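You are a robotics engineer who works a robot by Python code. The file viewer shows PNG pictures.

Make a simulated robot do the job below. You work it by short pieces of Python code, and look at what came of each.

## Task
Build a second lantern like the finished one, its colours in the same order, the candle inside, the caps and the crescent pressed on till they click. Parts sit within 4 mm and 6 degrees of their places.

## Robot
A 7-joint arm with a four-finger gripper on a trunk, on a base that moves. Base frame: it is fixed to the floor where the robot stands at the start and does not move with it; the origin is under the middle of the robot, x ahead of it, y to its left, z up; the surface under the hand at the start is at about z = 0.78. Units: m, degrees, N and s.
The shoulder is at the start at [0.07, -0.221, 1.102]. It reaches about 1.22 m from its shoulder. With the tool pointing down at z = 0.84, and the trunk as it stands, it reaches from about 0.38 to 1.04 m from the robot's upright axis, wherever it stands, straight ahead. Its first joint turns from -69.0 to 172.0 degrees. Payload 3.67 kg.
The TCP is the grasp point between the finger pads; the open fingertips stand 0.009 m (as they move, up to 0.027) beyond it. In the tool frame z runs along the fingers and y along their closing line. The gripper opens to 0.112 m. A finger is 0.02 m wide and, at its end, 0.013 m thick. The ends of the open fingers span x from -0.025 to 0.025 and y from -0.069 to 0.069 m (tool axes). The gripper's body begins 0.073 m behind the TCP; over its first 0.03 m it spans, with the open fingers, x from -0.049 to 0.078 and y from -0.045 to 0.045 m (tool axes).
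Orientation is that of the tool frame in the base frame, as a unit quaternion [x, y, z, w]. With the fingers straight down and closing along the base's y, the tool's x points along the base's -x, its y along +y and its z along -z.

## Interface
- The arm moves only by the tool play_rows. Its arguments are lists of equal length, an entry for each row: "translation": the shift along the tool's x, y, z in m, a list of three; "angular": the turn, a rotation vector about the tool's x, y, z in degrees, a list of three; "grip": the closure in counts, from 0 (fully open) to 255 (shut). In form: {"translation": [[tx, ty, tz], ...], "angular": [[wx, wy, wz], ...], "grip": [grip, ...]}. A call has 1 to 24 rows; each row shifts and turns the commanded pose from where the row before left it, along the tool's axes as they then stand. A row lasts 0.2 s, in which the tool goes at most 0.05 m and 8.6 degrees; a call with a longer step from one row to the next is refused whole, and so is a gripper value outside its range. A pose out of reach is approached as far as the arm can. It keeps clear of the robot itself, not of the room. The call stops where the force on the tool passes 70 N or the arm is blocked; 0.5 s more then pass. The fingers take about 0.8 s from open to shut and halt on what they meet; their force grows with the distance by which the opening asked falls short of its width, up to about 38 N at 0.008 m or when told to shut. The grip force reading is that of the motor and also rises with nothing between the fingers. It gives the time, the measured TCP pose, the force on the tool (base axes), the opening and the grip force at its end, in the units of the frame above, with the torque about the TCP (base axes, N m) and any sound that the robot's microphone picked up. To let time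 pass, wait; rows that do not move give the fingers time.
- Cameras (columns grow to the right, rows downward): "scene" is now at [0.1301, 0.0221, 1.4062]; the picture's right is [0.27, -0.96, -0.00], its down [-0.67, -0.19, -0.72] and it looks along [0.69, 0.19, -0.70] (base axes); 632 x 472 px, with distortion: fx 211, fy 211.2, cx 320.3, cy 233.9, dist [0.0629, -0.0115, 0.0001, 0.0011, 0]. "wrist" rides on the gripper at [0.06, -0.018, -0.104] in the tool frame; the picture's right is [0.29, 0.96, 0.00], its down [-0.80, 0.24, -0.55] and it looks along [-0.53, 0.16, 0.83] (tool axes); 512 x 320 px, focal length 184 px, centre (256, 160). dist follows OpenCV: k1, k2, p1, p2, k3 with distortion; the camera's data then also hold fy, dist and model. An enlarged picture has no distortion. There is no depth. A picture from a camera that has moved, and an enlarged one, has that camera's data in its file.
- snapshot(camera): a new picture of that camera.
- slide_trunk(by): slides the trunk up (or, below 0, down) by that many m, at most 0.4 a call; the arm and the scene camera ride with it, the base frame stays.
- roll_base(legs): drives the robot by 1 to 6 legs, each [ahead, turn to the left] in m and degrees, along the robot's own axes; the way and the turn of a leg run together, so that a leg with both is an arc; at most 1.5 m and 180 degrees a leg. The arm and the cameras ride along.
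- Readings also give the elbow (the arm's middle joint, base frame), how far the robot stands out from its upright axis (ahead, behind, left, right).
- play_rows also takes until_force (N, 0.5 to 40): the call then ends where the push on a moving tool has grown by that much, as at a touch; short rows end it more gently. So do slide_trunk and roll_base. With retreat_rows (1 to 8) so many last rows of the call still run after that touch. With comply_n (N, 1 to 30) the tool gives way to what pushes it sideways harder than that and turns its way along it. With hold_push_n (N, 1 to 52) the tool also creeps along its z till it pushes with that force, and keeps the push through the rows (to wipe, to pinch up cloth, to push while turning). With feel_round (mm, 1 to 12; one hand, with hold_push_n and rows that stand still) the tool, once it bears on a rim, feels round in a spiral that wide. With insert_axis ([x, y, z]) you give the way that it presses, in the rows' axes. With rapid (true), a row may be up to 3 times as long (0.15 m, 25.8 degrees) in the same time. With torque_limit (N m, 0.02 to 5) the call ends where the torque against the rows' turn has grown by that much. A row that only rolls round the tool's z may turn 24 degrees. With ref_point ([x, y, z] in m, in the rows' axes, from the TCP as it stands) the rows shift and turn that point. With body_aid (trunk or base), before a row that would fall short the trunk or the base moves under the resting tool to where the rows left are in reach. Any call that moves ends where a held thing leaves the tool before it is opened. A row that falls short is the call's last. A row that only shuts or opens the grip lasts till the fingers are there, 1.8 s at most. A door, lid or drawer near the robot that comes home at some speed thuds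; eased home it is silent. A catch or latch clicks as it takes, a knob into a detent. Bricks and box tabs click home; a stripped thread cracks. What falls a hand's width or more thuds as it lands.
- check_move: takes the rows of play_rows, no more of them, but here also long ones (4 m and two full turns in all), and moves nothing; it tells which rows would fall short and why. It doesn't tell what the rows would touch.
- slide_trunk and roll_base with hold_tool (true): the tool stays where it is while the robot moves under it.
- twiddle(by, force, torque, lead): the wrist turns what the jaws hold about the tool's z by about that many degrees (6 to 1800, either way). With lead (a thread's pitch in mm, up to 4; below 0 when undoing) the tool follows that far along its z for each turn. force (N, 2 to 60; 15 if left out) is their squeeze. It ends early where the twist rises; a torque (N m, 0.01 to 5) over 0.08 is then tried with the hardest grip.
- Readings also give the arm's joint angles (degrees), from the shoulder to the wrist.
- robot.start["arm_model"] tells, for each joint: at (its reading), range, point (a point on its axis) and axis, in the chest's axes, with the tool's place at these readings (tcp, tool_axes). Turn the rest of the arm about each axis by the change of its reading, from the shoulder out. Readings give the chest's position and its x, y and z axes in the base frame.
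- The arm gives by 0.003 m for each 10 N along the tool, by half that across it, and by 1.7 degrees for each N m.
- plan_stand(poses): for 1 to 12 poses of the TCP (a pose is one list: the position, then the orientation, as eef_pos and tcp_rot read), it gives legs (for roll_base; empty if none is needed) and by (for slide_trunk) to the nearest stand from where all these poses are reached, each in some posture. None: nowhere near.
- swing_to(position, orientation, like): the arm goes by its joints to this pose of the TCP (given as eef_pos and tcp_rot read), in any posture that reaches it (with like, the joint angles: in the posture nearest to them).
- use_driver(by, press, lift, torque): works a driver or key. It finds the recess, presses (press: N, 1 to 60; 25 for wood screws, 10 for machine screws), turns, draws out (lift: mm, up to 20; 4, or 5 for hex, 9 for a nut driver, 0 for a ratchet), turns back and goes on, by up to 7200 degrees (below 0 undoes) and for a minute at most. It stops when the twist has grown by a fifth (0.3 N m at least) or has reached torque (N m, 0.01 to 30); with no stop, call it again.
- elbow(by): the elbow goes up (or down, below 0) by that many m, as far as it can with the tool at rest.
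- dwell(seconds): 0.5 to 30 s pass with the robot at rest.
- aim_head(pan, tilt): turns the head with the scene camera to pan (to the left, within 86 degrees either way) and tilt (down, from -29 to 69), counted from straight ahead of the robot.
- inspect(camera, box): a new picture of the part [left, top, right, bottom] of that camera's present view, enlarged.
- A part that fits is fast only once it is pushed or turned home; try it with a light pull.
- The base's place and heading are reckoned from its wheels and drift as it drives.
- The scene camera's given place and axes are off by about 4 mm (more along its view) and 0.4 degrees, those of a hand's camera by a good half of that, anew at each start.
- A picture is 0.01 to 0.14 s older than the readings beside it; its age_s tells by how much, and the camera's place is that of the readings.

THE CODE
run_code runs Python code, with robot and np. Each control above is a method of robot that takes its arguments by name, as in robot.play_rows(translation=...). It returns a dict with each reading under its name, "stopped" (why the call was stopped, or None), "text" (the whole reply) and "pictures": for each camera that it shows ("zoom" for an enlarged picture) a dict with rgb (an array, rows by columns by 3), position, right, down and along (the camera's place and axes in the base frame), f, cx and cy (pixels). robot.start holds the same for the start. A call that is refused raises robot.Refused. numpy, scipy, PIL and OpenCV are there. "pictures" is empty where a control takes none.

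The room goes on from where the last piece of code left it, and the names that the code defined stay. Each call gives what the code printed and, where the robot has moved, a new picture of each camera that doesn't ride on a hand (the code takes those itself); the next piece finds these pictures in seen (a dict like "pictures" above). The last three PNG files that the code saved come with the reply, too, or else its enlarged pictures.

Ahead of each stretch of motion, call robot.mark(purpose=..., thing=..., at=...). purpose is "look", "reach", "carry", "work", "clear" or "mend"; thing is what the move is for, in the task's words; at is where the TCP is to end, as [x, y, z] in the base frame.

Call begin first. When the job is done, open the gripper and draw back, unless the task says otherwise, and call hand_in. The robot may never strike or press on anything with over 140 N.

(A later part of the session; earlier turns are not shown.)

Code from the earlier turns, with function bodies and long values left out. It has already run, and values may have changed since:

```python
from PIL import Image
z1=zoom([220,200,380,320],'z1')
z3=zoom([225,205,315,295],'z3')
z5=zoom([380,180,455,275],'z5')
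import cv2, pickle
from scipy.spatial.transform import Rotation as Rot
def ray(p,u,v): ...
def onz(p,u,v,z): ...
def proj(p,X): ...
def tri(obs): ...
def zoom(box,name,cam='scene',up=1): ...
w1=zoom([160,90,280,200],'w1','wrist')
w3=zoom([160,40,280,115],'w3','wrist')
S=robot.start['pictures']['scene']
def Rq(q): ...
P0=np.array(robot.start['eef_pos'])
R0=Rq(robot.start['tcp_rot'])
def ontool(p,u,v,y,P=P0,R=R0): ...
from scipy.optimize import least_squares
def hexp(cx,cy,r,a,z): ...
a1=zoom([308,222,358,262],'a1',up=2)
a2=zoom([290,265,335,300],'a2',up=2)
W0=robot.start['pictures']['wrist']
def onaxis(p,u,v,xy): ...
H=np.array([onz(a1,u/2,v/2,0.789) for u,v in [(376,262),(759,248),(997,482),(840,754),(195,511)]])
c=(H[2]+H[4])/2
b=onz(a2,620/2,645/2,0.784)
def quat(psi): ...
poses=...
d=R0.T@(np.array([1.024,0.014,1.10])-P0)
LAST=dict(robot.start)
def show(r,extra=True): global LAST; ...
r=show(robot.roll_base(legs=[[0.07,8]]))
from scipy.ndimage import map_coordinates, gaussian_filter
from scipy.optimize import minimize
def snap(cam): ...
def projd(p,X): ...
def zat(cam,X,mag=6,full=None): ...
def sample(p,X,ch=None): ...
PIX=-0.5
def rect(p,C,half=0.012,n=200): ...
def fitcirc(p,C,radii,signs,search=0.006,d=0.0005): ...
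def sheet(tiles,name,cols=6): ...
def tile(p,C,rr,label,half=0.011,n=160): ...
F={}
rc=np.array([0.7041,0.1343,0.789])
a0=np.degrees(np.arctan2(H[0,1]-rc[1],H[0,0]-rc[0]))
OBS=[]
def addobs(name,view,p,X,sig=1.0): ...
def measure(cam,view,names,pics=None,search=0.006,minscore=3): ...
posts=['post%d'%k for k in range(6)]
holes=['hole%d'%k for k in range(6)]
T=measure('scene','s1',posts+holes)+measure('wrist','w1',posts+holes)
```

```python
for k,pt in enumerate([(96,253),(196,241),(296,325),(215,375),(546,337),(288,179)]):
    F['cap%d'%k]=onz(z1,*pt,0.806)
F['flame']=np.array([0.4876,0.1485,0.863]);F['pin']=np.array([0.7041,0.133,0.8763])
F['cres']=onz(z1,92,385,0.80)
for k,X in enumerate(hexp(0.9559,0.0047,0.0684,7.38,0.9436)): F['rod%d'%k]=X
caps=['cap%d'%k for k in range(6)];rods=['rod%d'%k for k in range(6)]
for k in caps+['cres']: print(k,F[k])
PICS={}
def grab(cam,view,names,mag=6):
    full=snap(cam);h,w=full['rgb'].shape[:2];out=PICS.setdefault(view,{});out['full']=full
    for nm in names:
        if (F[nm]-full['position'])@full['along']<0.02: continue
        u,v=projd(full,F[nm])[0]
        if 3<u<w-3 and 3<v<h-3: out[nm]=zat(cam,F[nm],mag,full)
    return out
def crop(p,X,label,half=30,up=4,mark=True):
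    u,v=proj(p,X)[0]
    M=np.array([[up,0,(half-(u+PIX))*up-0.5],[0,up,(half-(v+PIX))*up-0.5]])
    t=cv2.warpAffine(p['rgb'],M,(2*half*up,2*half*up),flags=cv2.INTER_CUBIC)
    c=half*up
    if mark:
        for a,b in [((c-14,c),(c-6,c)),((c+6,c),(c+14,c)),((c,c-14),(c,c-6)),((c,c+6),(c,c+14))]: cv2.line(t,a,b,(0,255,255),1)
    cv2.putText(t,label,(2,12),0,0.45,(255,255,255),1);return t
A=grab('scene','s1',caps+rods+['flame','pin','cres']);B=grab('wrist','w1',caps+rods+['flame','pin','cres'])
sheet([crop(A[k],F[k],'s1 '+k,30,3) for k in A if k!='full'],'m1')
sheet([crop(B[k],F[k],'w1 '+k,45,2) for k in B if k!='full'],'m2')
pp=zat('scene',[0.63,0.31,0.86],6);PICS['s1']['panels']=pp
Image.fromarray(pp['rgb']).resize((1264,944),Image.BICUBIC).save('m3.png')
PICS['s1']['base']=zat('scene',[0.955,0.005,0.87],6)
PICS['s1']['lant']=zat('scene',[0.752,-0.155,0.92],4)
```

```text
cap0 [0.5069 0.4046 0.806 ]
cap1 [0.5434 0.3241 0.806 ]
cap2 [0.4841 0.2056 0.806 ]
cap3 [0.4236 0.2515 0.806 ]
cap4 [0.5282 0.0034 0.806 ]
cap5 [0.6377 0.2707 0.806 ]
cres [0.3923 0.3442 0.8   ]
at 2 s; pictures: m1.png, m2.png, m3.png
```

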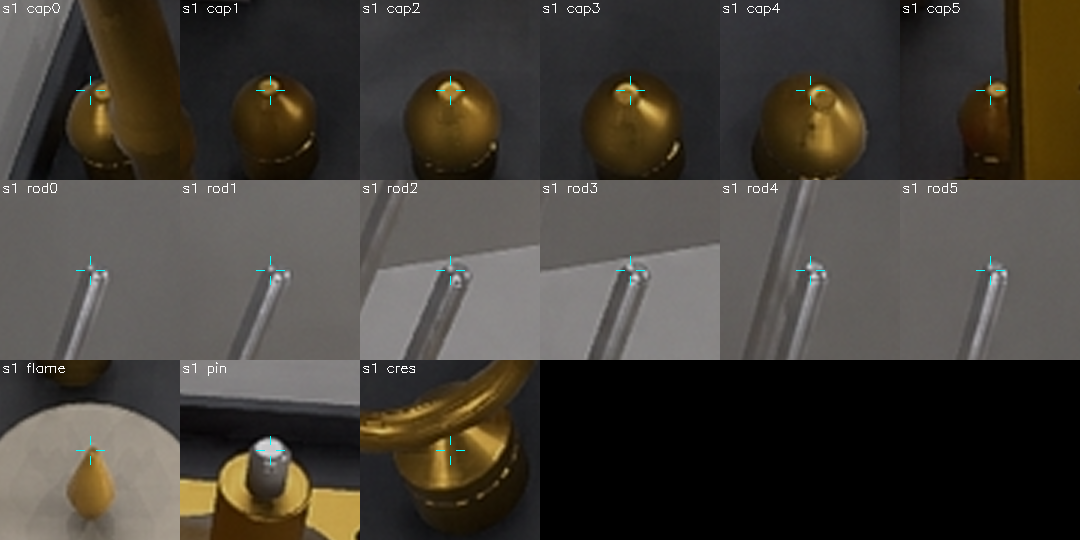

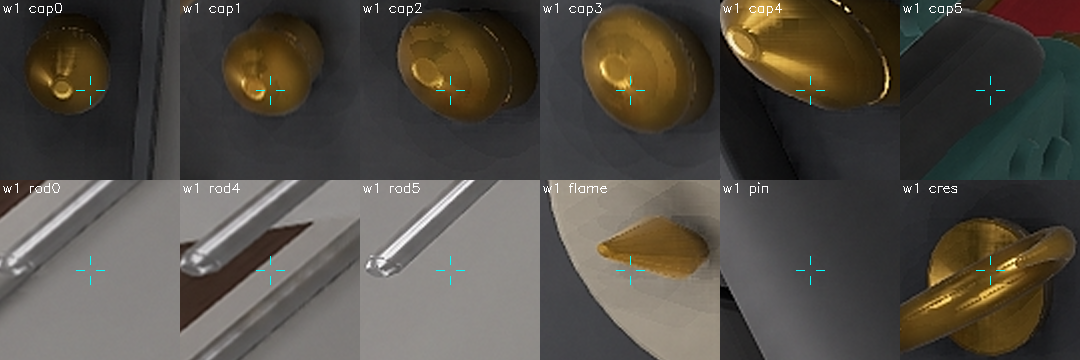

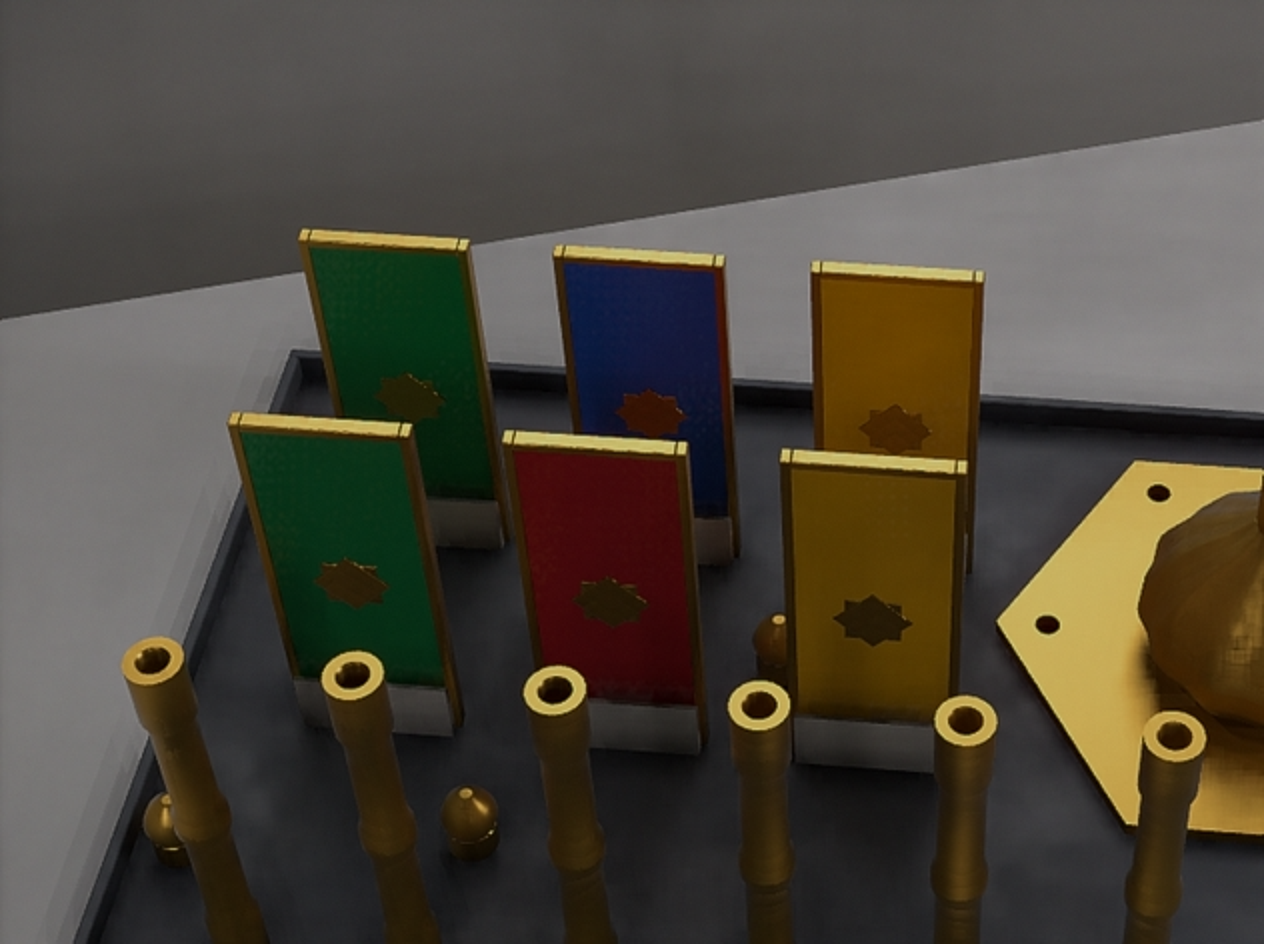

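```python
def manual(view,name,tx,ty,half,up,X=None,sig=2.0,p=None):
    p=p or PICS[view][name]; X=F[name] if X is None else X
    u,v=proj(p,X)[0]+ (np.array([tx,ty])+0.5-half*up)/up
    o,d=ray(p,u,v); addobs(name,view,p,o+d*0.5,sig)
for nm,t in dict(cap0=(102,91),cap1=(90,86),cap2=(90,89),cap3=(85,91),cap4=(103,97),cap5=(97,89),flame=(91,91),pin=(89,87)).items(): manual('s1',nm,*t,30,3)
for nm,t in dict(cap0=(62,89),cap1=(76,91),cap2=(66,72),cap3=(74,67),cap4=(24,44),flame=(63,70)).items(): manual('w1',nm,*t,45,2)

def Rpsi(psi): return Rot.from_quat(quat(psi)).as_matrix()
def cur():
    return np.array(LAST['eef_pos'],float),Rq(LAST['tcp_rot'])
def getpsi(R): return np.degrees(np.arctan2(-R[1,0],-R[0,0]))
PSI=[8.26];GRIP=[0]
def blend(pts,rad):
    pts=[np.array(p,float) for p in pts];out=[pts[0]]
    for i in range(1,len(pts)-1):
        a,b,c=pts[i-1],pts[i],pts[i+1];r_=rad[i-1] if hasattr(rad,'__len__') else rad
        la,lc=np.linalg.norm(a-b),np.linalg.norm(c-b)
        ra=min(r_,la*(1 if i==1 else 0.5));rc_=min(r_,lc*(1 if i==len(pts)-2 else 0.5))
        p0=b+(a-b)/la*ra;p2=b+(c-b)/lc*rc_
        for t in np.linspace(0,1,15): out.append((1-t)**2*p0+2*t*(1-t)*b+t*t*p2)
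    out.append(pts[-1]);out=np.array(out)
    s=np.r_[0,np.cumsum(np.linalg.norm(np.diff(out,axis=0),axis=1))]
    keep=np.r_[True,np.diff(s)>1e-9]
    return out[keep],s[keep]
def plan(way,psi=None,grip=None,v=0.04,w=8.0,rad=0.05,turn=(0,1),gspan=(0,1),Rend=None,nmin=1,start=None):
    """way: points in the base frame; turn/gspan: part of the path (by length) over which the hand turns / the grip changes"""
    P,R=start or cur();p0=getpsi(R);p0+=360*round((PSI[0]-p0)/360)
    psi=PSI[0] if psi is None else psi; grip=GRIP[0] if grip is None else grip
    pts,s=blend([P]+list(way),rad);L=s[-1]
    ss=np.linspace(0,1,2001)
    ft=lambda x:np.clip((x-turn[0])/(turn[1]-turn[0]),0,1)
    dpsi=psi-p0
    # time per path step under both speed limits, with eased ends
    dt=np.maximum(L/2000/v,np.abs(np.diff(ft(ss)))*abs(dpsi)/w)+1e-9
    tt=np.r_[0,np.cumsum(dt)];T_=tt[-1]
    ramp=min(1.5,T_/1.0) if T_>1 else 0
    n=max(nmin,int(np.ceil(T_+ramp)))
    u=np.arange(1,n+1)/n;a=min(0.5,ramp/n) if ramp else 0
    if a>0: u=np.where(u<a,u*u/(2*a),np.where(u>1-a,(1-a)-(1-u)**2/(2*a),u-a/2))/(1-a)
    fs=np.interp(u*T_,tt,ss)
    E0=Rot.from_matrix(Rpsi(p0).T@R).as_rotvec()
    E1=np.zeros(3) if Rend is None else Rot.from_matrix(Rpsi(psi).T@Rend).as_rotvec()
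    tr,an,gr=[],[],[];Pp,Rp=P,R
    for f in fs:
        Pn=np.array([np.interp(f*L,s,pts[:,i]) for i in range(3)]) if L>0 else P
        k=ft(f);Rn=Rpsi(p0+dpsi*k)@Rot.from_rotvec(E0*(1-k)+E1*k).as_matrix()
        tr.append((Rp.T@(Pn-Pp)).tolist());an.append(np.degrees(Rot.from_matrix(Rp.T@Rn).as_rotvec()).tolist())
        gr.append(int(round(GRIP[0]+(grip-GRIP[0])*np.clip((f-gspan[0])/(gspan[1]-gspan[0]),0,1))))
        Pp,Rp=Pn,Rn
    return tr,an,gr,psi,grip
def go(way,psi=None,grip=None,extra=True,kw={},**k):
    tr,an,gr,psi,grip=plan(way,psi,grip,**k)
    n=len(tr);nc=int(np.ceil(n/24));step=int(np.ceil(n/nc))
    for i in range(0,n,step):
        r=robot.play_rows(translation=tr[i:i+step],angular=an[i:i+step],grip=gr[i:i+step],**kw)
        GRIP[0]=gr[min(i+step,n)-1]
        if r['stopped']: break
    if r['stopped']:
        p=getpsi(Rq(r['tcp_rot']));PSI[0]=p+360*round((psi-p)/360)
    else: PSI[0]=psi
    print('rows',n,end=' ');return show(r,extra)
def setgrip(g,n=1,extra=False):
    r=robot.play_rows(translation=[[0,0,0]]*n,angular=[[0,0,0]]*n,grip=[int(g)]*n);GRIP[0]=int(g);return show(r,extra)
def wpic(name='w'):
    p=snap('wrist');Image.fromarray(p['rgb']).resize((1024,640),Image.LANCZOS).save(name+'.png');return p
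tr,an,gr,_,_=plan([[0.4876,0.148,0.975]],17.4,118)
print(len(tr),np.linalg.norm(tr,axis=1),robot.check_move(translation=tr,angular=an,grip=gr)['text'])
robot.mark(purpose='reach',thing='candle',at=[0.4876,0.148,0.852])
r=go([[0.4876,0.148,0.975]],17.4,118)
print(r['pictures'].keys())
wpic();
```

```text
10 [0.0122 0.0335 0.0366 0.0366 0.0366 0.0366 0.0366 0.0366 0.0335 0.0122] every row is in reach
rows 10 t 4.3 pos [0.4886, 0.1462, 0.975] psi 17.14 zaxis [ 0.0017  0.0023 -1.    ] F [-0.7, -0.7, 0.1] T [0.01, 0.02, -0.03] w 0.0604 gf 0.0 stop None
   q [107.9, 22.3, 87.3, 131.1, 105.2, 82.3, -81.7] elbow [0.6582, -0.2995, 1.2511] chest [0.0703, 0.0047, 1.1009]
   ** joints allow a turn about the tool's z of [300.0, -90.0]
dict_keys([])
at 4 s; pictures: scene, w.png
```

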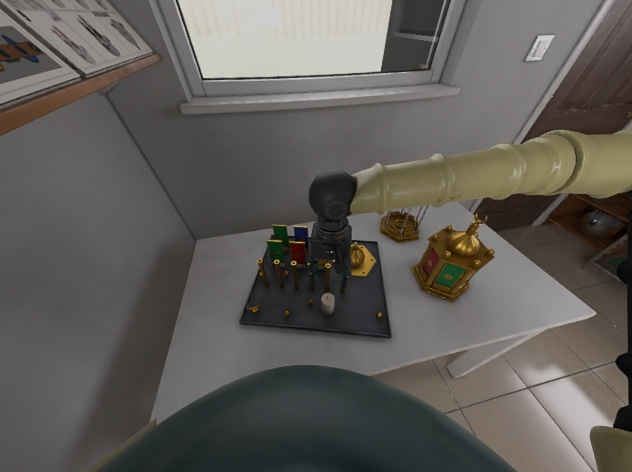

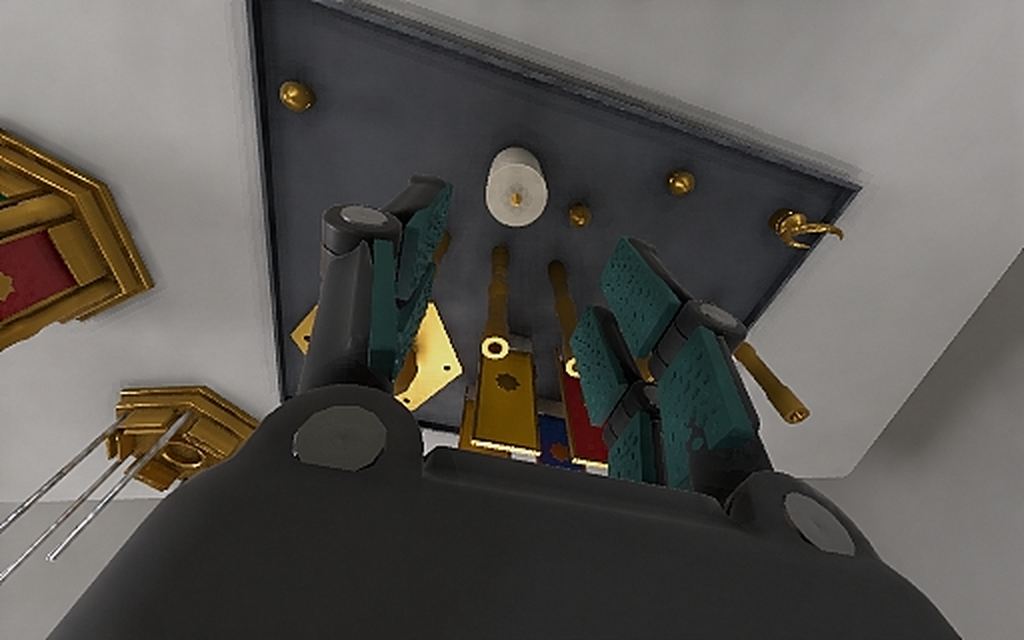

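```python
r=robot.snapshot(camera='wrist');print(r.keys());print(r['text'])
T=measure('wrist','w2',posts+holes)+measure('scene','s2',posts+holes)
sheet(T,'m')
B=grab('wrist','w2',caps+rods+['flame','pin','cres'])
sheet([crop(B[k],F[k],'w2 '+k,60,2) for k in B if k!='full'],'m2',5)
P,R=cur()
pf=zat('scene',P+[0,0,-0.0],6);PICS.setdefault('s2',{})['fing']=pf
Image.fromarray(pf['rgb']).resize((1264,944),Image.BICUBIC).save('m3.png')
```

```text
dict_keys(['stopped', 'text', 'taken', 'pictures'])
taken
w2 post0 [0.4887 0.3699 0.9145] [4.144  7.1439] 4.1 False
w2 post1 [0.506  0.3178 0.9145] [3.8825 7.264 ] 1.6 False
w2 post2 [0.5099 0.2664 0.9145] [3.8681 7.2028] 4.6 False
w2 post3 [0.5321 0.2234 0.9145] [4.2598 7.3145] 12.4 True
w2 post4 [0.5474 0.175  0.9145] [4.2988 7.6069] 24.2 True
w2 post5 [0.5562 0.1297 0.9145] [3.542  7.2003] 3.5 False
w2 hole0 [0.7505 0.1823 0.789 ] [3.8935] 12.0 True
w2 hole1 [0.773  0.1237 0.789 ] [3.7626] 0.6 False
w2 hole2 [0.7255 0.065  0.789 ] [3.6101] 5.4 True
w2 hole3 [0.654 0.079 0.789] [4.1869] 1.1 False
w2 hole4 [0.6367 0.1464 0.789 ] [3.5577] 5.2 True
w2 hole5 [0.6831 0.1969 0.789 ] [3.8965] 13.7 True
s2 post0 [0.4845 0.365  0.9145] [4.1948 7.4983] 16.5 True
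s2 post1 [0.5003 0.3174 0.9145] [4.2175 7.5621] 20.9 True
s2 post2 [0.5162 0.2696 0.9145] [4.1862 7.5836] 21.6 True
s2 post3 [0.5278 0.2228 0.9145] [4.1487 7.1425] 3.7 False
s2 post4 [0.5478 0.1741 0.9145] [4.1985 7.5488] 20.7 True
s2 post5 [0.5646 0.1242 0.9145] [4.3564 7.1308] 1.5 False
s2 hole0 [0.7423 0.1934 0.789 ] [2.8324] 1.0 False
s2 hole1 [0.7712 0.119  0.789 ] [3.7723] 9.8 True
s2 hole2 [0.7257 0.0679 0.789 ] [3.7653] 9.6 True
s2 hole3 [0.6589 0.0817 0.789 ] [3.7948] 9.9 True
s2 hole4 [0.6307 0.1517 0.789 ] [4.5281] 1.2 False
s2 hole5 [0.6753 0.1988 0.789 ] [2.6671] 1.8 False
at 4 s; pictures: m.png, m2.png, m3.png
```

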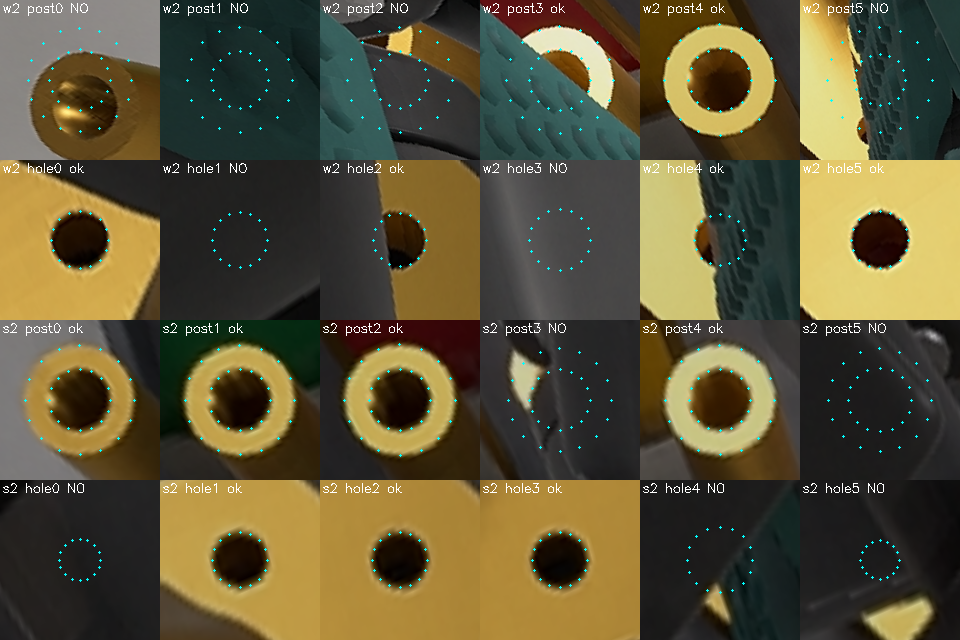

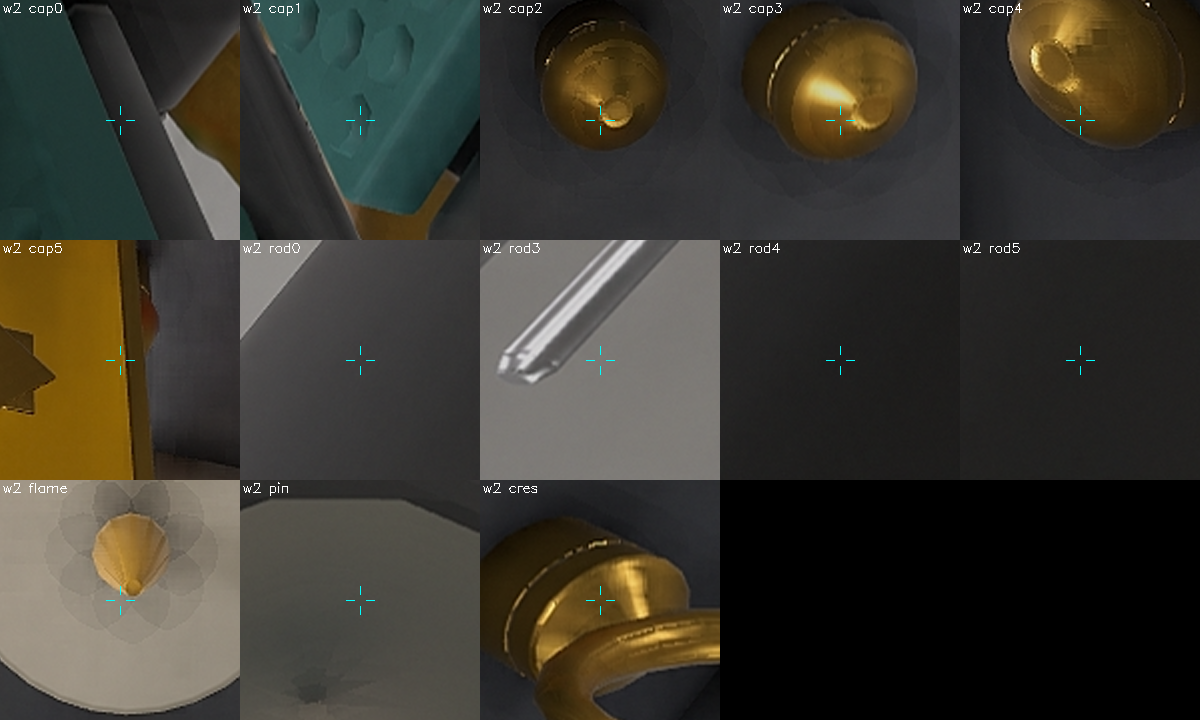

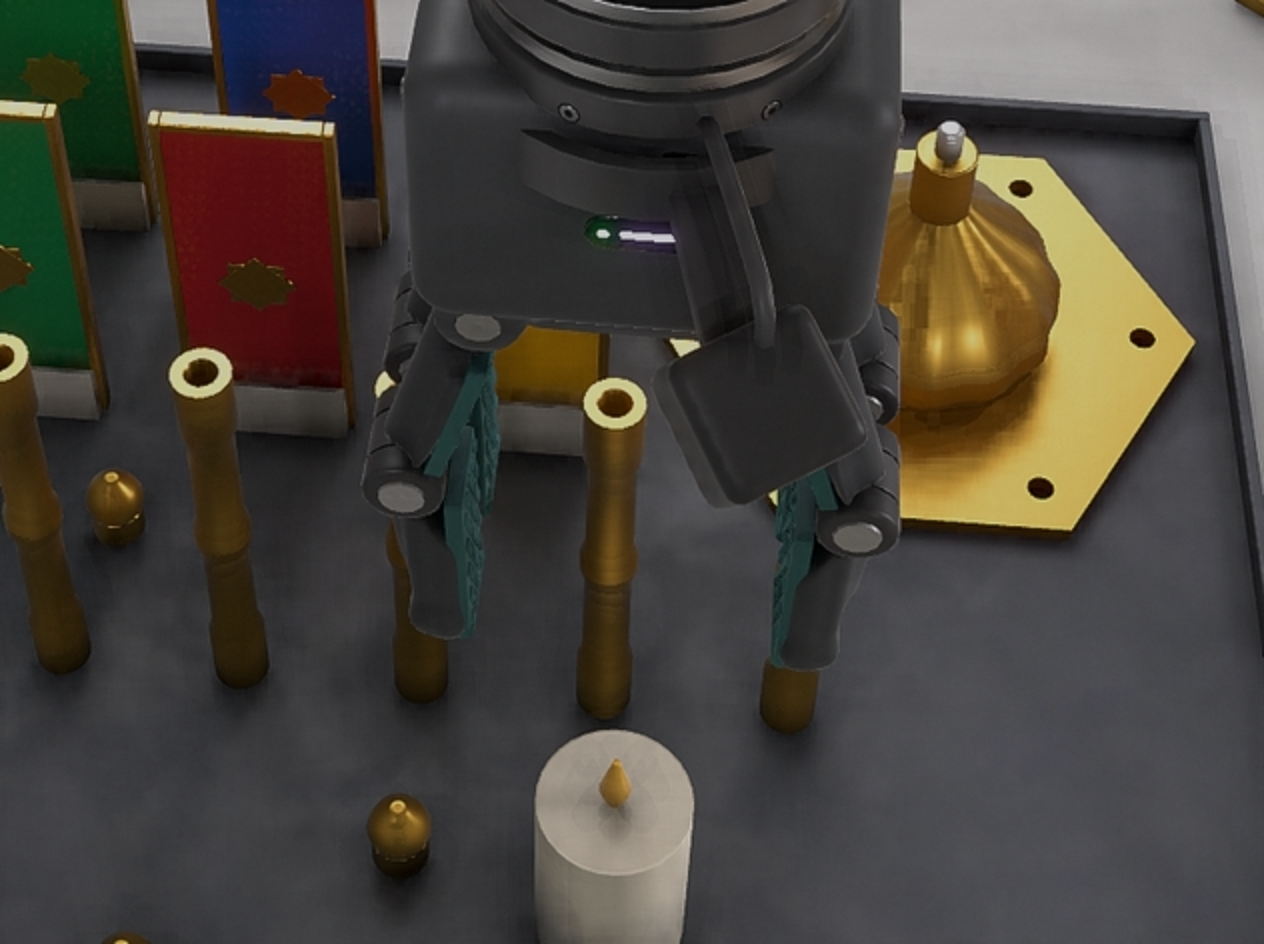

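```python
OBS[:]=[o for o in OBS if not(o['view']=='w2' and o['name'] in('post3','hole4','hole2')) and o['view']!='s2']
for nm,t in dict(cap2=(618-480,112),cap3=(872-720,112),cap4=(1053-960,62),flame=(134,587-480)).items(): manual('w2',nm,*t,60,2)
P,R=cur();full=snap('wrist');tiles=[];TP={}
for sy in (1,-1):
    for x in (0.025,0.005,-0.005,-0.025):
        X=P+R@np.array([x,sy*0.0302,0.026]);p=zat('wrist',X,6,full);TP[(x,sy)]=(p,X)
        tiles.append(crop(p,X,'%g %d'%(x,sy),70,2))
sheet(tiles,'m',4)
POSE={'w2':(P,R,LAST['grip_width'])}
print({k:v for k,v in full.items() if k!='rgb'})
print(R.T@(full['position']-P),R.T@np.stack([full['right'],full['down'],full['along']],1))
print(R0.T@(W0['position']-P0),R0.T@np.stack([W0['right'],W0['down'],W0['along']],1))
```

```text
{'position': array([0.4345, 0.1105, 1.0796]), 'right': array([-0.5578,  0.83  ,  0.0016]), 'down': array([0.6904, 0.463 , 0.5559]), 'along': array([ 0.4606,  0.3111, -0.8313]), 'f': 184.2, 'cx': 256.0, 'cy': 160.0, 'age_s': 0.032}
[ 0.062  -0.018  -0.1048] [[ 0.2885 -0.7974 -0.5299]
 [ 0.9575  0.24    0.1602]
 [-0.0006 -0.5537  0.8328]]
[ 0.0605 -0.0168 -0.1029] [[ 0.288  -0.7957 -0.5329]
 [ 0.9577  0.2404  0.1585]
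 [ 0.002  -0.556   0.8313]]
at 4 s; pictures: m.png
```

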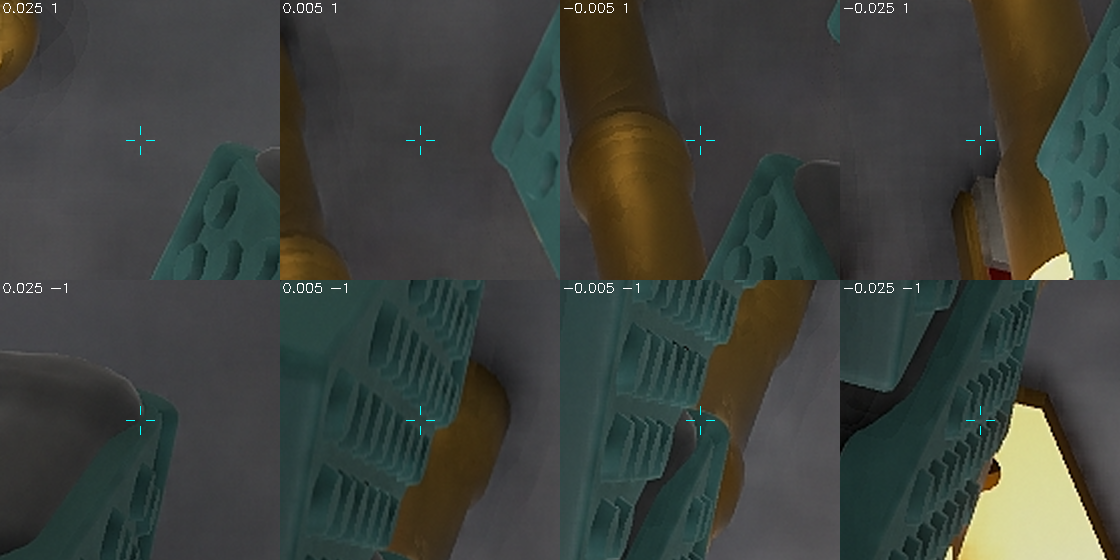

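```python
print(PICS['s1']['full']['position'],snap('scene')['position'],PICS['s1']['full']['along'],snap('scene')['along'])
print(snap('wrist')['position'],full['position'])
# start views (other odometry frame)
for k,(u,v) in enumerate([(334,124),(253,125),(173,127)]):
    C,rr,sc=fitcirc(w1,F['post%d'%k],[0.0042,0.0075],[1,-1]);print(C,rr,sc);addobs('post%d'%k,'w0',w1,C,1.5)
for k in range(6):
    C,rr,sc=fitcirc(z3,F['post%d'%k],[0.0042,0.0075],[1,-1]);addobs('post%d'%k,'s0',z3,C)
for k in (0,1,2,3,5):
    C,rr,sc=fitcirc(a1,F['hole%d'%k],[0.0038],[1]);addobs('hole%d'%k,'s0',a1,C)
o,d=ray(w3,184,117);addobs('cap3','w0',w3,o+d*.5,3)
CAL={'scene':np.zeros(6),'wrist':np.zeros(6)}
EXTRA=[]
def corr(ob,cal,drift=None,dv=None):
    c=cal[ob['cam']];o=ob['o']+ob['R']@c[:3];Rm=ob['R']@Rot.from_rotvec(c[3:]).as_matrix()
    if ob['view'] in('s0','w0') and drift is not None:
        Rz=Rot.from_rotvec([0,0,drift[2]]).as_matrix();o=Rz@o+[drift[0],drift[1],0];Rm=Rz@Rm
    if dv is not None: o=o+dv[:3];Rm=Rot.from_rotvec(dv[3:]).as_matrix()@Rm
    return o,Rm
def BA(viewsig=(0.0001,0.0001),verbose=True):
    names=sorted({o['name'] for o in OBS});views=sorted({o['view'] for o in OBS if o['cam']=='wrist'})
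    x0=np.concatenate([CAL['scene'],CAL['wrist'],np.zeros(3)]+[F[n] for n in names]+[np.zeros(6*len(views))])
    nv=15+3*len(names)
    def un(x): return {'scene':x[:6],'wrist':x[6:12]},x[12:15],{n:x[15+3*i:18+3*i] for i,n in enumerate(names)},{v:x[nv+6*i:nv+6*i+6] for i,v in enumerate(views)}
    def res(x):
        cal,dr,X,dv=un(x);out=[];cache={}
        for ob in OBS:
            if ob['view'] not in cache: cache[ob['view']]=corr(ob,cal,dr,dv.get(ob['view']))
            o,Rm=cache[ob['view']];v=Rm.T@(X[ob['name']]-o)
            out.append((v[:2]/v[2]-ob['xy'])*1200/(0.4*ob['sig']))
        out+= [x[:3]/0.004,x[3:6]/0.007,x[6:9]/0.0025,x[9:12]/0.004,x[12:14]/0.003,x[14:15]/0.005]
        for v in views: out+=[dv[v][:3]/viewsig[0],dv[v][3:]/viewsig[1]]
        for n in names: out.append((X[n]-F[n])/0.05)
        for grp in('post','hole','cap','rod','pan'):
            zs=np.array([X[n][2] for n in names if n.startswith(grp)])
            if len(zs)>1: out.append((zs-zs.mean())/0.0001)
        for f in EXTRA: out.append(f(cal,X))
        return np.concatenate(out)
    s=least_squares(res,x0,x_scale=1e-3,loss='soft_l1',f_scale=2.0)
    cal,dr,X,dv=un(s.x);cov=np.linalg.inv(s.jac.T@s.jac);sd=np.sqrt(np.diag(cov))
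    rs=s.fun[:2*len(OBS)].reshape(-1,2)
    print('cost',round(s.cost,1),'n',len(OBS),'drift',dr)
    for k,i in(('scene',0),('wrist',6)): print(k,cal[k][:3]*1000,np.degrees(cal[k][3:]),'sd',(sd[i:i+3]*1000).round(2),np.degrees(sd[i+3:i+6]).round(2))
    if verbose:
        for i,n in enumerate(names): print(n,X[n],(sd[15+3*i:18+3*i]*1000).round(2))
    print('big',[(o['view'],o['name'],r_.round(1).tolist()) for o,r_ in zip(OBS,rs) if np.abs(r_).max()>2.5])
    print('dv',{v:(dv[v][:3]*1000).round(2).tolist()+np.degrees(dv[v][3:]).round(2).tolist() for v in views})
    return cal,X
cal,X=BA(verbose=False)
cal,X=BA((0.0007,0.002))
```

```text
[0.1955 0.0449 1.4063] [0.1958 0.0444 1.4052] [ 0.6576  0.2872 -0.6964] [ 0.6574  0.2873 -0.6966]
[0.4345 0.1105 1.0796] [0.4345 0.1105 1.0796]
[0.4858 0.3662 0.9145] [0.0043 0.0076] 20.142073657406733
[0.5013 0.3181 0.9145] [0.0042 0.0076] 18.654964699703363
[0.5169 0.27   0.9145] [0.0042 0.0076] 17.131316756320423
cost 26.8 n 50 drift [ 0.     -0.0014  0.0005]
scene [-2.2736  0.3674 -1.5997] [0.068  0.3477 0.4098] sd [2.36 2.23 2.36] [0.13 0.09 0.07]
wrist [-1.508  -0.5587  0.1403] [-0.1051  0.053   0.06  ] sd [2.06 2.06 2.04] [0.14 0.07 0.08]
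big []
dv {'w0': [0.01, -0.42, 0.03, -0.0, -0.0, -0.0], 'w1': [-0.05, 0.43, -0.04, 0.0, 0.0, 0.0], 'w2': [0.01, -0.0, 0.01, 0.0, -0.0, 0.0]}
cost 7.2 n 50 drift [ 0.     -0.0006 -0.0005]
scene [-2.045  -0.0671 -0.3192] [0.0213 0.267  0.3633] sd [2.38 2.26 2.49] [0.15 0.15 0.13]
wrist [-1.1192 -0.2518  0.2015] [-0.0204  0.0636 -0.0262] sd [2.1  2.07 2.07] [0.15 0.13 0.15]
cap0 [0.5072 0.3997 0.8113] [2.39 2.18 2.55]
cap1 [0.5425 0.3227 0.8113] [2.37 2.15 2.55]
cap2 [0.4816 0.2046 0.8113] [2.26 2.18 2.54]
cap3 [0.4213 0.2508 0.8113] [2.28 2.18 2.54]
cap4 [0.5234 0.0015 0.8113] [2.33 2.44 2.55]
cap5 [0.6355 0.2668 0.8113] [2.55 2.25 2.55]
flame [0.4856 0.1479 0.8661] [2.2  2.18 2.42]
hole0 [0.7449 0.1811 0.7944] [3.31 2.31 3.68]
hole1 [0.7658 0.1165 0.7944] [3.37 2.38 3.68]
hole2 [0.7203 0.0662 0.7944] [3.2  2.4  3.68]
hole3 [0.6541 0.0805 0.7944] [2.93 2.33 3.68]
hole5 [0.6788 0.1953 0.7944] [2.93 2.28 3.68]
pin [0.7044 0.1319 0.8765] [34.48  6.21 35.84]
post0 [0.4844 0.3635 0.9179] [2.18 2.12 2.36]
post1 [0.4996 0.3159 0.9179] [2.16 2.11 2.36]
post2 [0.515  0.2683 0.9179] [2.16 2.11 2.37]
post3 [0.5303 0.2207 0.9179] [2.16 2.12 2.37]
post4 [0.5456 0.1731 0.9179] [2.16 2.14 2.37]
post5 [0.5608 0.1255 0.9179] [2.18 2.18 2.36]
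big []
dv {'w0': [-0.17, -0.33, 0.16, -0.11, 0.02, -0.03], 'w1': [-0.09, 0.37, -0.3, 0.04, -0.01, -0.02], 'w2': [0.25, -0.06, 0.12, 0.07, 0.02, 0.07]}
at 4 s; pictures: none, as the robot has not moved
```

```python
CN=np.array([0.06,-0.018,-0.104])
al=np.array([-0.5314,0.1594,0.8320]);al/=np.linalg.norm(al);ri=np.array([0.018,0.06,0]);ri/=np.linalg.norm(ri);RN=np.stack([ri,np.cross(al,ri),al],1)
def toolpose(p):
    Rm=np.stack([p['right'],p['down'],p['along']],1);U_,_,Vt=np.linalg.svd(Rm);R=U_@Vt@RN.T
    return np.array(p['position'])-R@CN,R
print(toolpose(W0),P0); print(toolpose(PICS['w1']['full']));print(toolpose(full))
Pw2,Rw2=toolpose(full)
FING=[]
def xy_of(p,u,v): return np.array([(u-p['cx'])/p['f'],(v-p['cy'])/p['f']])
def pose_of(p):
    Rm=np.stack([p['right'],p['down'],p['along']],1);U_,_,Vt=np.linalg.svd(Rm);return np.array(p['position']),U_@Vt
for (x,sy),t in {(0.025,1):(218,148),(0.005,1):(213,150),(-0.005,1):(205,157),(-0.025,1):(198,160),(0.025,-1):(178,132),(-0.005,-1):(170,145)}.items():
    p,X_=TP[(x,sy)];u,v=proj(p,X_)[0]+(np.array(t)+0.5-140)/2
    o,Rm=pose_of(p);FING.append(dict(cam='wrist',view='w2',o=o,R=Rm,xy=xy_of(p,u,v),x=x,sy=sy,P=Pw2,Rt=Rw2,w=0.0604,sig=3))
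for sy,t in {1:(471,633),-1:(775,660)}.items():
    o,Rm=pose_of(pf);FING.append(dict(cam='scene',view='s2',o=o,R=Rm,xy=xy_of(pf,t[0]/2+.25,t[1]/2+.25),x=0.025,sy=sy,P=Pw2,Rt=Rw2,w=0.0604,sig=1.5))
def fingres(cal,X,ret=False):
    def f(a):
        out=[]
        for ob in FING:
            o,Rm=corr(ob,cal);x=ob['x']+(-a[2] if abs(ob['x'])>0.02 else a[2])*np.sign(ob['x'])
            v=Rm.T@(ob['P']+ob['Rt']@np.array([x,ob['sy']*(ob['w']/2+a[0]),a[1]])-o)
            out.append((v[:2]/v[2]-ob['xy'])*1200/ob['sig'])
        out.append([a[0]/0.002,(a[1]-0.0255)/0.0015,a[2]/0.0005]);return np.concatenate(out)
    a=np.array([0.001,0.025,0.0003]);r0=f(a);J=np.stack([(f(a+1e-4*e)-r0)/1e-4 for e in np.eye(3)],1)
    a=a-np.linalg.lstsq(J,r0,rcond=None)[0]
    if ret: return a,f(a)
    return f(a)
EXTRA[:]=[fingres]
cal,X=BA((0.0002,0.0005));print(fingres(cal,X,True))
```

```text
(array([0.4022, 0.3586, 1.1176]), array([[-1.    , -0.0007, -0.0001],
       [-0.0007,  1.    ,  0.0005],
       [ 0.0001,  0.0005, -1.    ]])) [0.4025 0.3575 1.1186]
(array([0.4175, 0.4151, 1.1187]), array([[-0.9902, -0.1398, -0.0003],
       [-0.1398,  0.9902, -0.0003],
       [ 0.0004, -0.0002, -1.    ]]))
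(array([0.4865, 0.1457, 0.9757]), array([[-0.9553, -0.2958,  0.0002],
       [-0.2958,  0.9552,  0.002 ],
       [-0.0008,  0.0019, -1.    ]]))
cost 17.7 n 50 drift [ 0.0002 -0.0009 -0.0001]
scene [-1.3517  1.7552 -0.1737] [0.0322 0.3579 0.3741] sd [0.92 1.52 1.4 ] [0.13 0.09 0.07]
wrist [-2.6732 -1.8472  1.4873] [-0.0375  0.0576  0.0027] sd [0.24 0.79 1.32] [0.13 0.08 0.07]
cap0 [0.5076 0.3982 0.8089] [0.85 0.48 1.5 ]
cap1 [0.5429 0.3211 0.8088] [0.82 0.45 1.5 ]
cap2 [0.4819 0.2029 0.8089] [0.63 0.42 1.5 ]
cap3 [0.4216 0.2492 0.8089] [0.64 0.44 1.5 ]
cap4 [ 0.5236 -0.0006  0.8088] [0.62 0.58 1.5 ]
cap5 [0.6361 0.2651 0.8089] [1.09 0.71 1.5 ]
flame [0.4858 0.1461 0.8639] [0.54 0.38 1.49]
hole0 [0.746  0.1791 0.7917] [2.29 0.74 2.77]
hole1 [0.7669 0.1144 0.7917] [2.33 0.69 2.77]
hole2 [0.7212 0.064  0.7917] [2.15 0.63 2.77]
hole3 [0.6549 0.0784 0.7917] [1.88 0.57 2.77]
hole5 [0.6797 0.1934 0.7917] [1.88 0.77 2.77]
pin [0.7038 0.1297 0.8755] [34.47  5.72 35.79]
post0 [0.4846 0.362  0.9157] [0.57 0.36 1.47]
post1 [0.4999 0.3144 0.9157] [0.54 0.35 1.47]
post2 [0.5153 0.2668 0.9157] [0.55 0.36 1.47]
post3 [0.5305 0.219  0.9157] [0.56 0.38 1.47]
post4 [0.5459 0.1714 0.9157] [0.53 0.37 1.47]
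post5 [0.5612 0.1236 0.9157] [0.54 0.4  1.47]
big []
dv {'w0': [-0.03, -0.38, 0.03, -0.04, 0.0, -0.02], 'w1': [-0.05, 0.46, -0.08, 0.04, 0.0, -0.0], 'w2': [-0.05, 0.03, 0.0, 0.01, 0.0, 0.02]}
(array([0.0005, 0.0246, 0.0001]), array([ 0.0866, -0.2931, -0.2677,  0.1865,  0.0101, -0.0084,  0.1753, -0.2058, -0.5356,  0.1688, -0.2954,  0.5873, -0.2156,  0.6658, -1.429 ,  0.6521,  0.2258,
       -0.6325,  0.2391]))
at 4 s; pictures: none, as the robot has not moved
```

```python
def accept(cal,X):
    for k in cal: CAL[k]=cal[k].copy()
    for k in X:
        if sum(o['name']==k for o in OBS)>1: F[k]=X[k].copy()
accept(cal,X)
def cur(): return toolpose(snap('wrist'))
def cnt(w): return int(round(np.clip((0.1117-w)/0.000436,0,255)))
def where(t=None):
    P,R=cur();print('   true',P,'psi %.2f'%getpsi(R),'z',R[:,2],'' if t is None else 'err mm %s'%((P-t)*1000).round(2));return P,R
tgt=np.array([0.4858,0.1461,0.854])
robot.mark(purpose='reach',thing='candle',at=tgt.tolist())
r=go([tgt],17.4,cnt(0.052),v=0.03)
where(tgt);wpic();
```

```text
rows 6 t 6.3 pos [0.4875, 0.1472, 0.8548] psi 17.72 zaxis [ 0.002   0.0003 -1.    ] F [-0.7, 0.1, 0.8] T [0.0, 0.01, -0.02] w 0.0529 gf 0.4 stop None
   q [100.6, 20.3, 77.5, 132.2, 91.5, 76.9, -78.9] elbow [0.6788, -0.2815, 1.186] chest [0.0702, 0.005, 1.1004]
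   ** joints allow a turn about the tool's z of [250.0, -90.0]
   true [0.4852 0.148  0.8539] psi 17.69 z [ 0.0011 -0.0003 -1.    ] err mm [-0.59  1.85 -0.05]
at 6 s; pictures: scene, w.png
```

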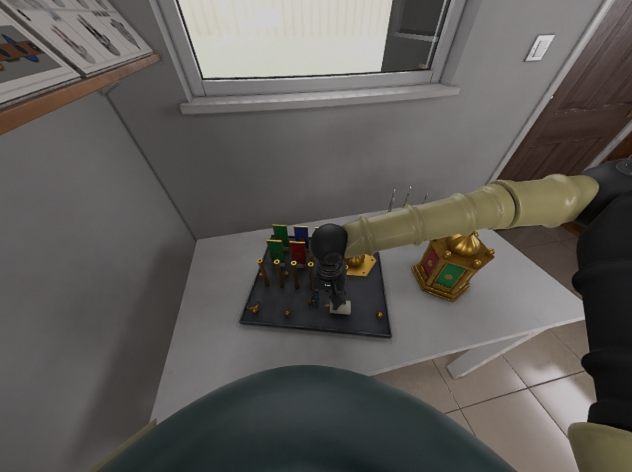

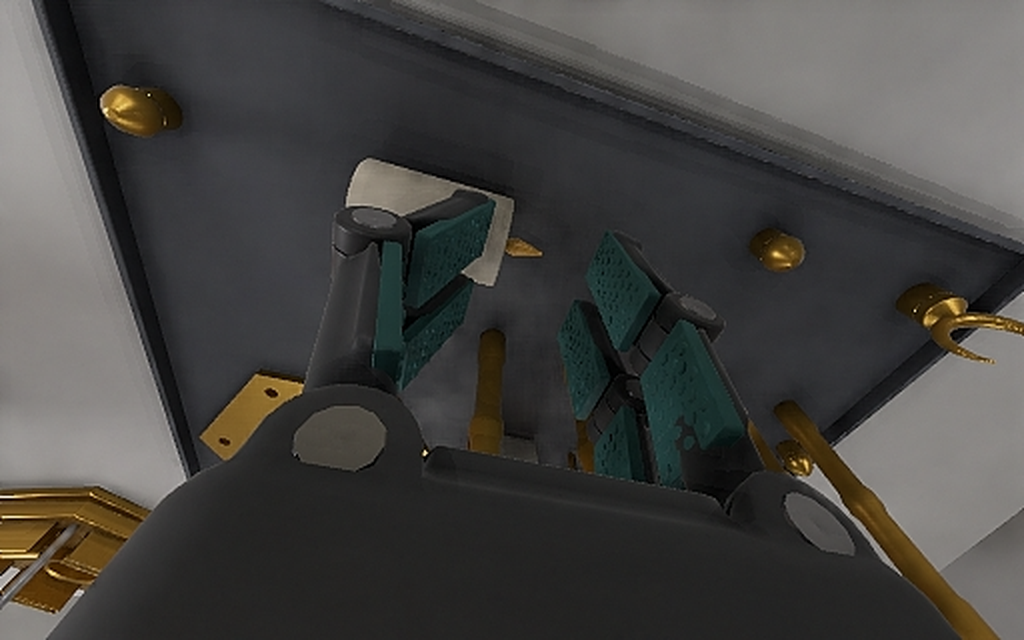

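```python
print(r['text'])
P,R=cur()
pf=zat('scene',P+[0,-0.02,-0.03],6)
Image.fromarray(pf['rgb']).resize((1264,944),Image.BICUBIC).save('m3.png')
pw=zoom([155,65,375,205],'m2','wrist',2)
```

```text
time_s: 6.3
eef_pos: [0.4875, 0.1472, 0.8548]
tcp_rot: [-0.154, 0.988, 0.0, 0.001]
force: [-0.7, 0.1, 0.8]
ft_torque: [0.0, 0.01, -0.02]
grip_width: 0.0529
grasp_force: 0.4
joint angles: [100.6, 20.3, 77.5, 132.2, 91.5, 76.9, -78.9]
elbow: [0.6788, -0.2815, 1.186]
joints allow a turn about the tool's z of: [250.0, -90.0]
trunk travel left (down, up): [-0.55, 0.29]
robot x, y, heading: [0.0683, 0.0043, 8.0]
stands out: [0.644, 0.28, 0.3, 0.454]
chest position: [0.0702, 0.005, 1.1004]
chest axes: [[0.99, 0.1411, -0.0001], [-0.1411, 0.99, 0.0002], [0.0001, -0.0002, 1.0]]
head pan, tilt: [15.5, 44.1]
m2 (320, 512, 3) 421.1 235.4 217.1
at 6 s; pictures: m3.png, m2.png
```

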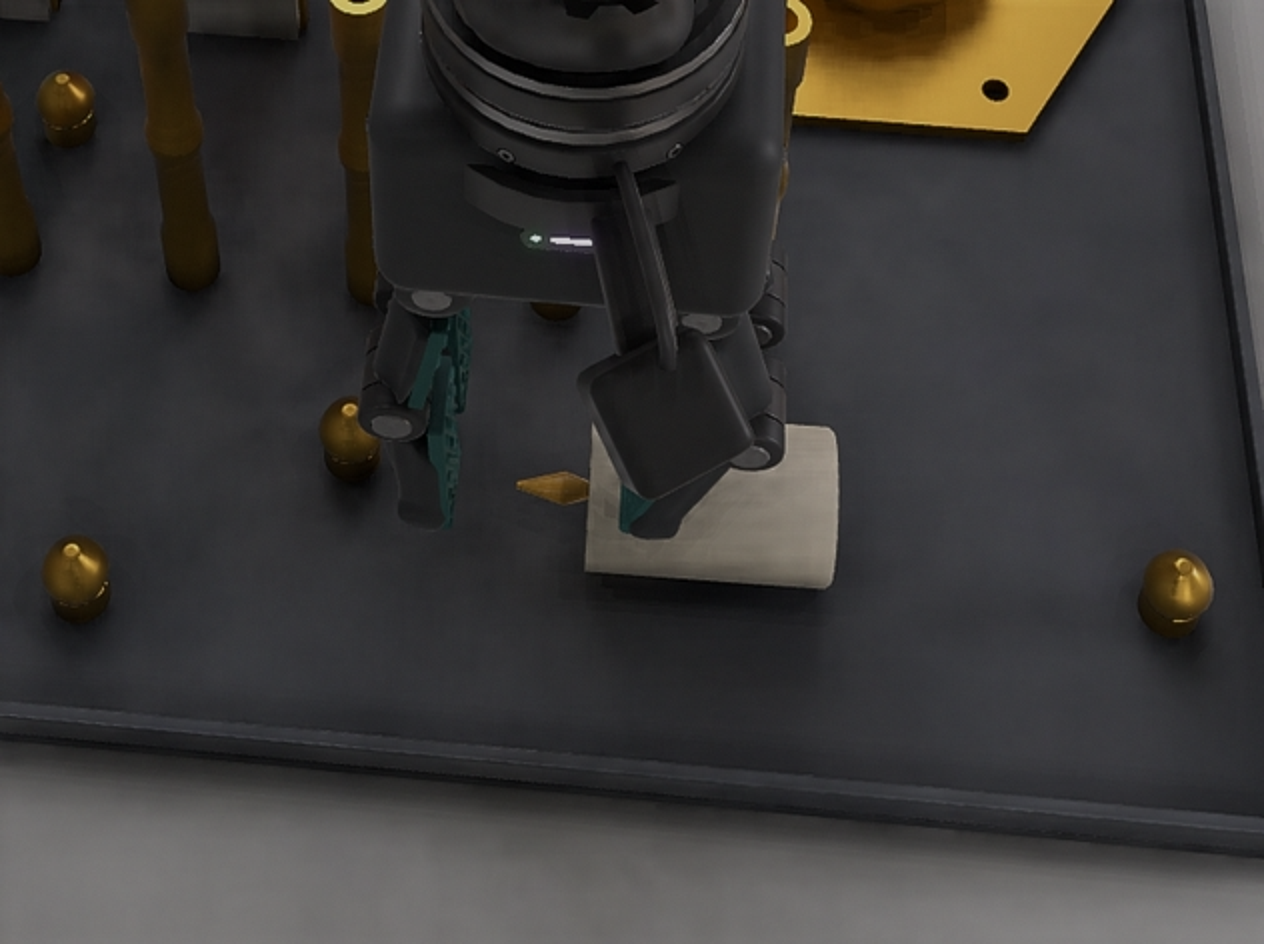

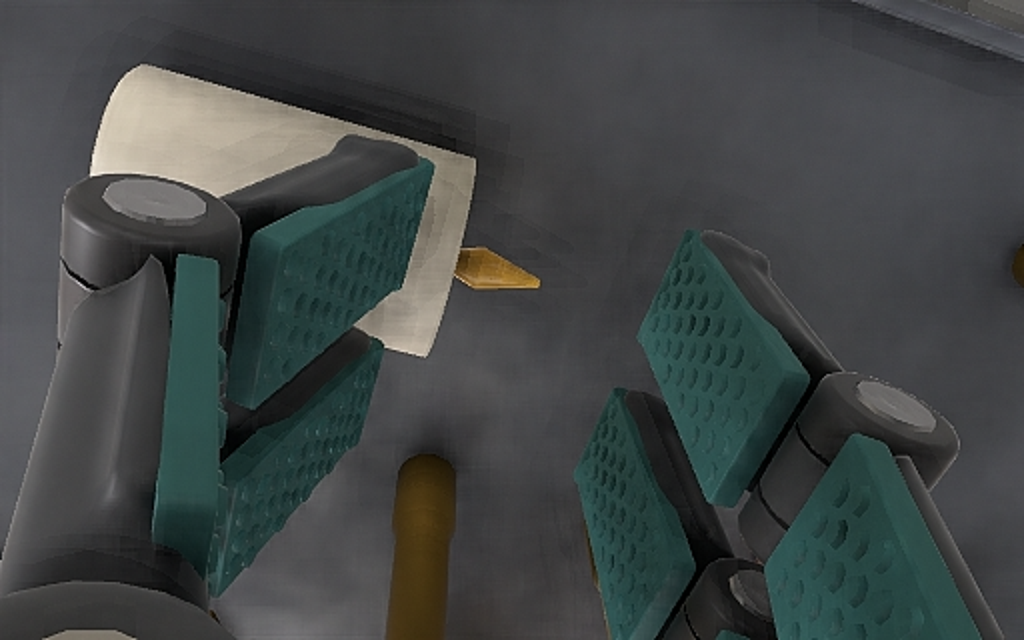

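```python
P,R=cur()
tgt=np.array([0.470,0.150,0.965])
robot.mark(purpose='mend',thing='candle',at=tgt.tolist())
r=go([P+[0,0,0.04],tgt],v=0.018,rad=0.03)
where(tgt);wpic();
pf=zat('scene',[0.485,0.11,0.81],6)
Image.fromarray(pf['rgb']).resize((1264,944),Image.BICUBIC).save('m3.png')
```

```text
rows 8 t 8.2 pos [0.471, 0.1499, 0.9657] psi 17.25 zaxis [-0.0056 -0.0029 -1.    ] F [0.4, -0.4, 0.0] T [-0.04, 0.01, 0.01] w 0.0519 gf 0.1 stop None
   q [107.6, 20.8, 86.6, 132.1, 104.6, 81.2, -79.4] elbow [0.6615, -0.2864, 1.2525] chest [0.0703, 0.0047, 1.1023]
   ** joints allow a turn about the tool's z of [300.0, -90.0]
   true [0.4707 0.1507 0.9647] psi 17.27 z [-0.0061 -0.0023 -1.    ] err mm [ 0.71  0.66 -0.3 ]
at 8 s; pictures: scene, w.png, m3.png
```

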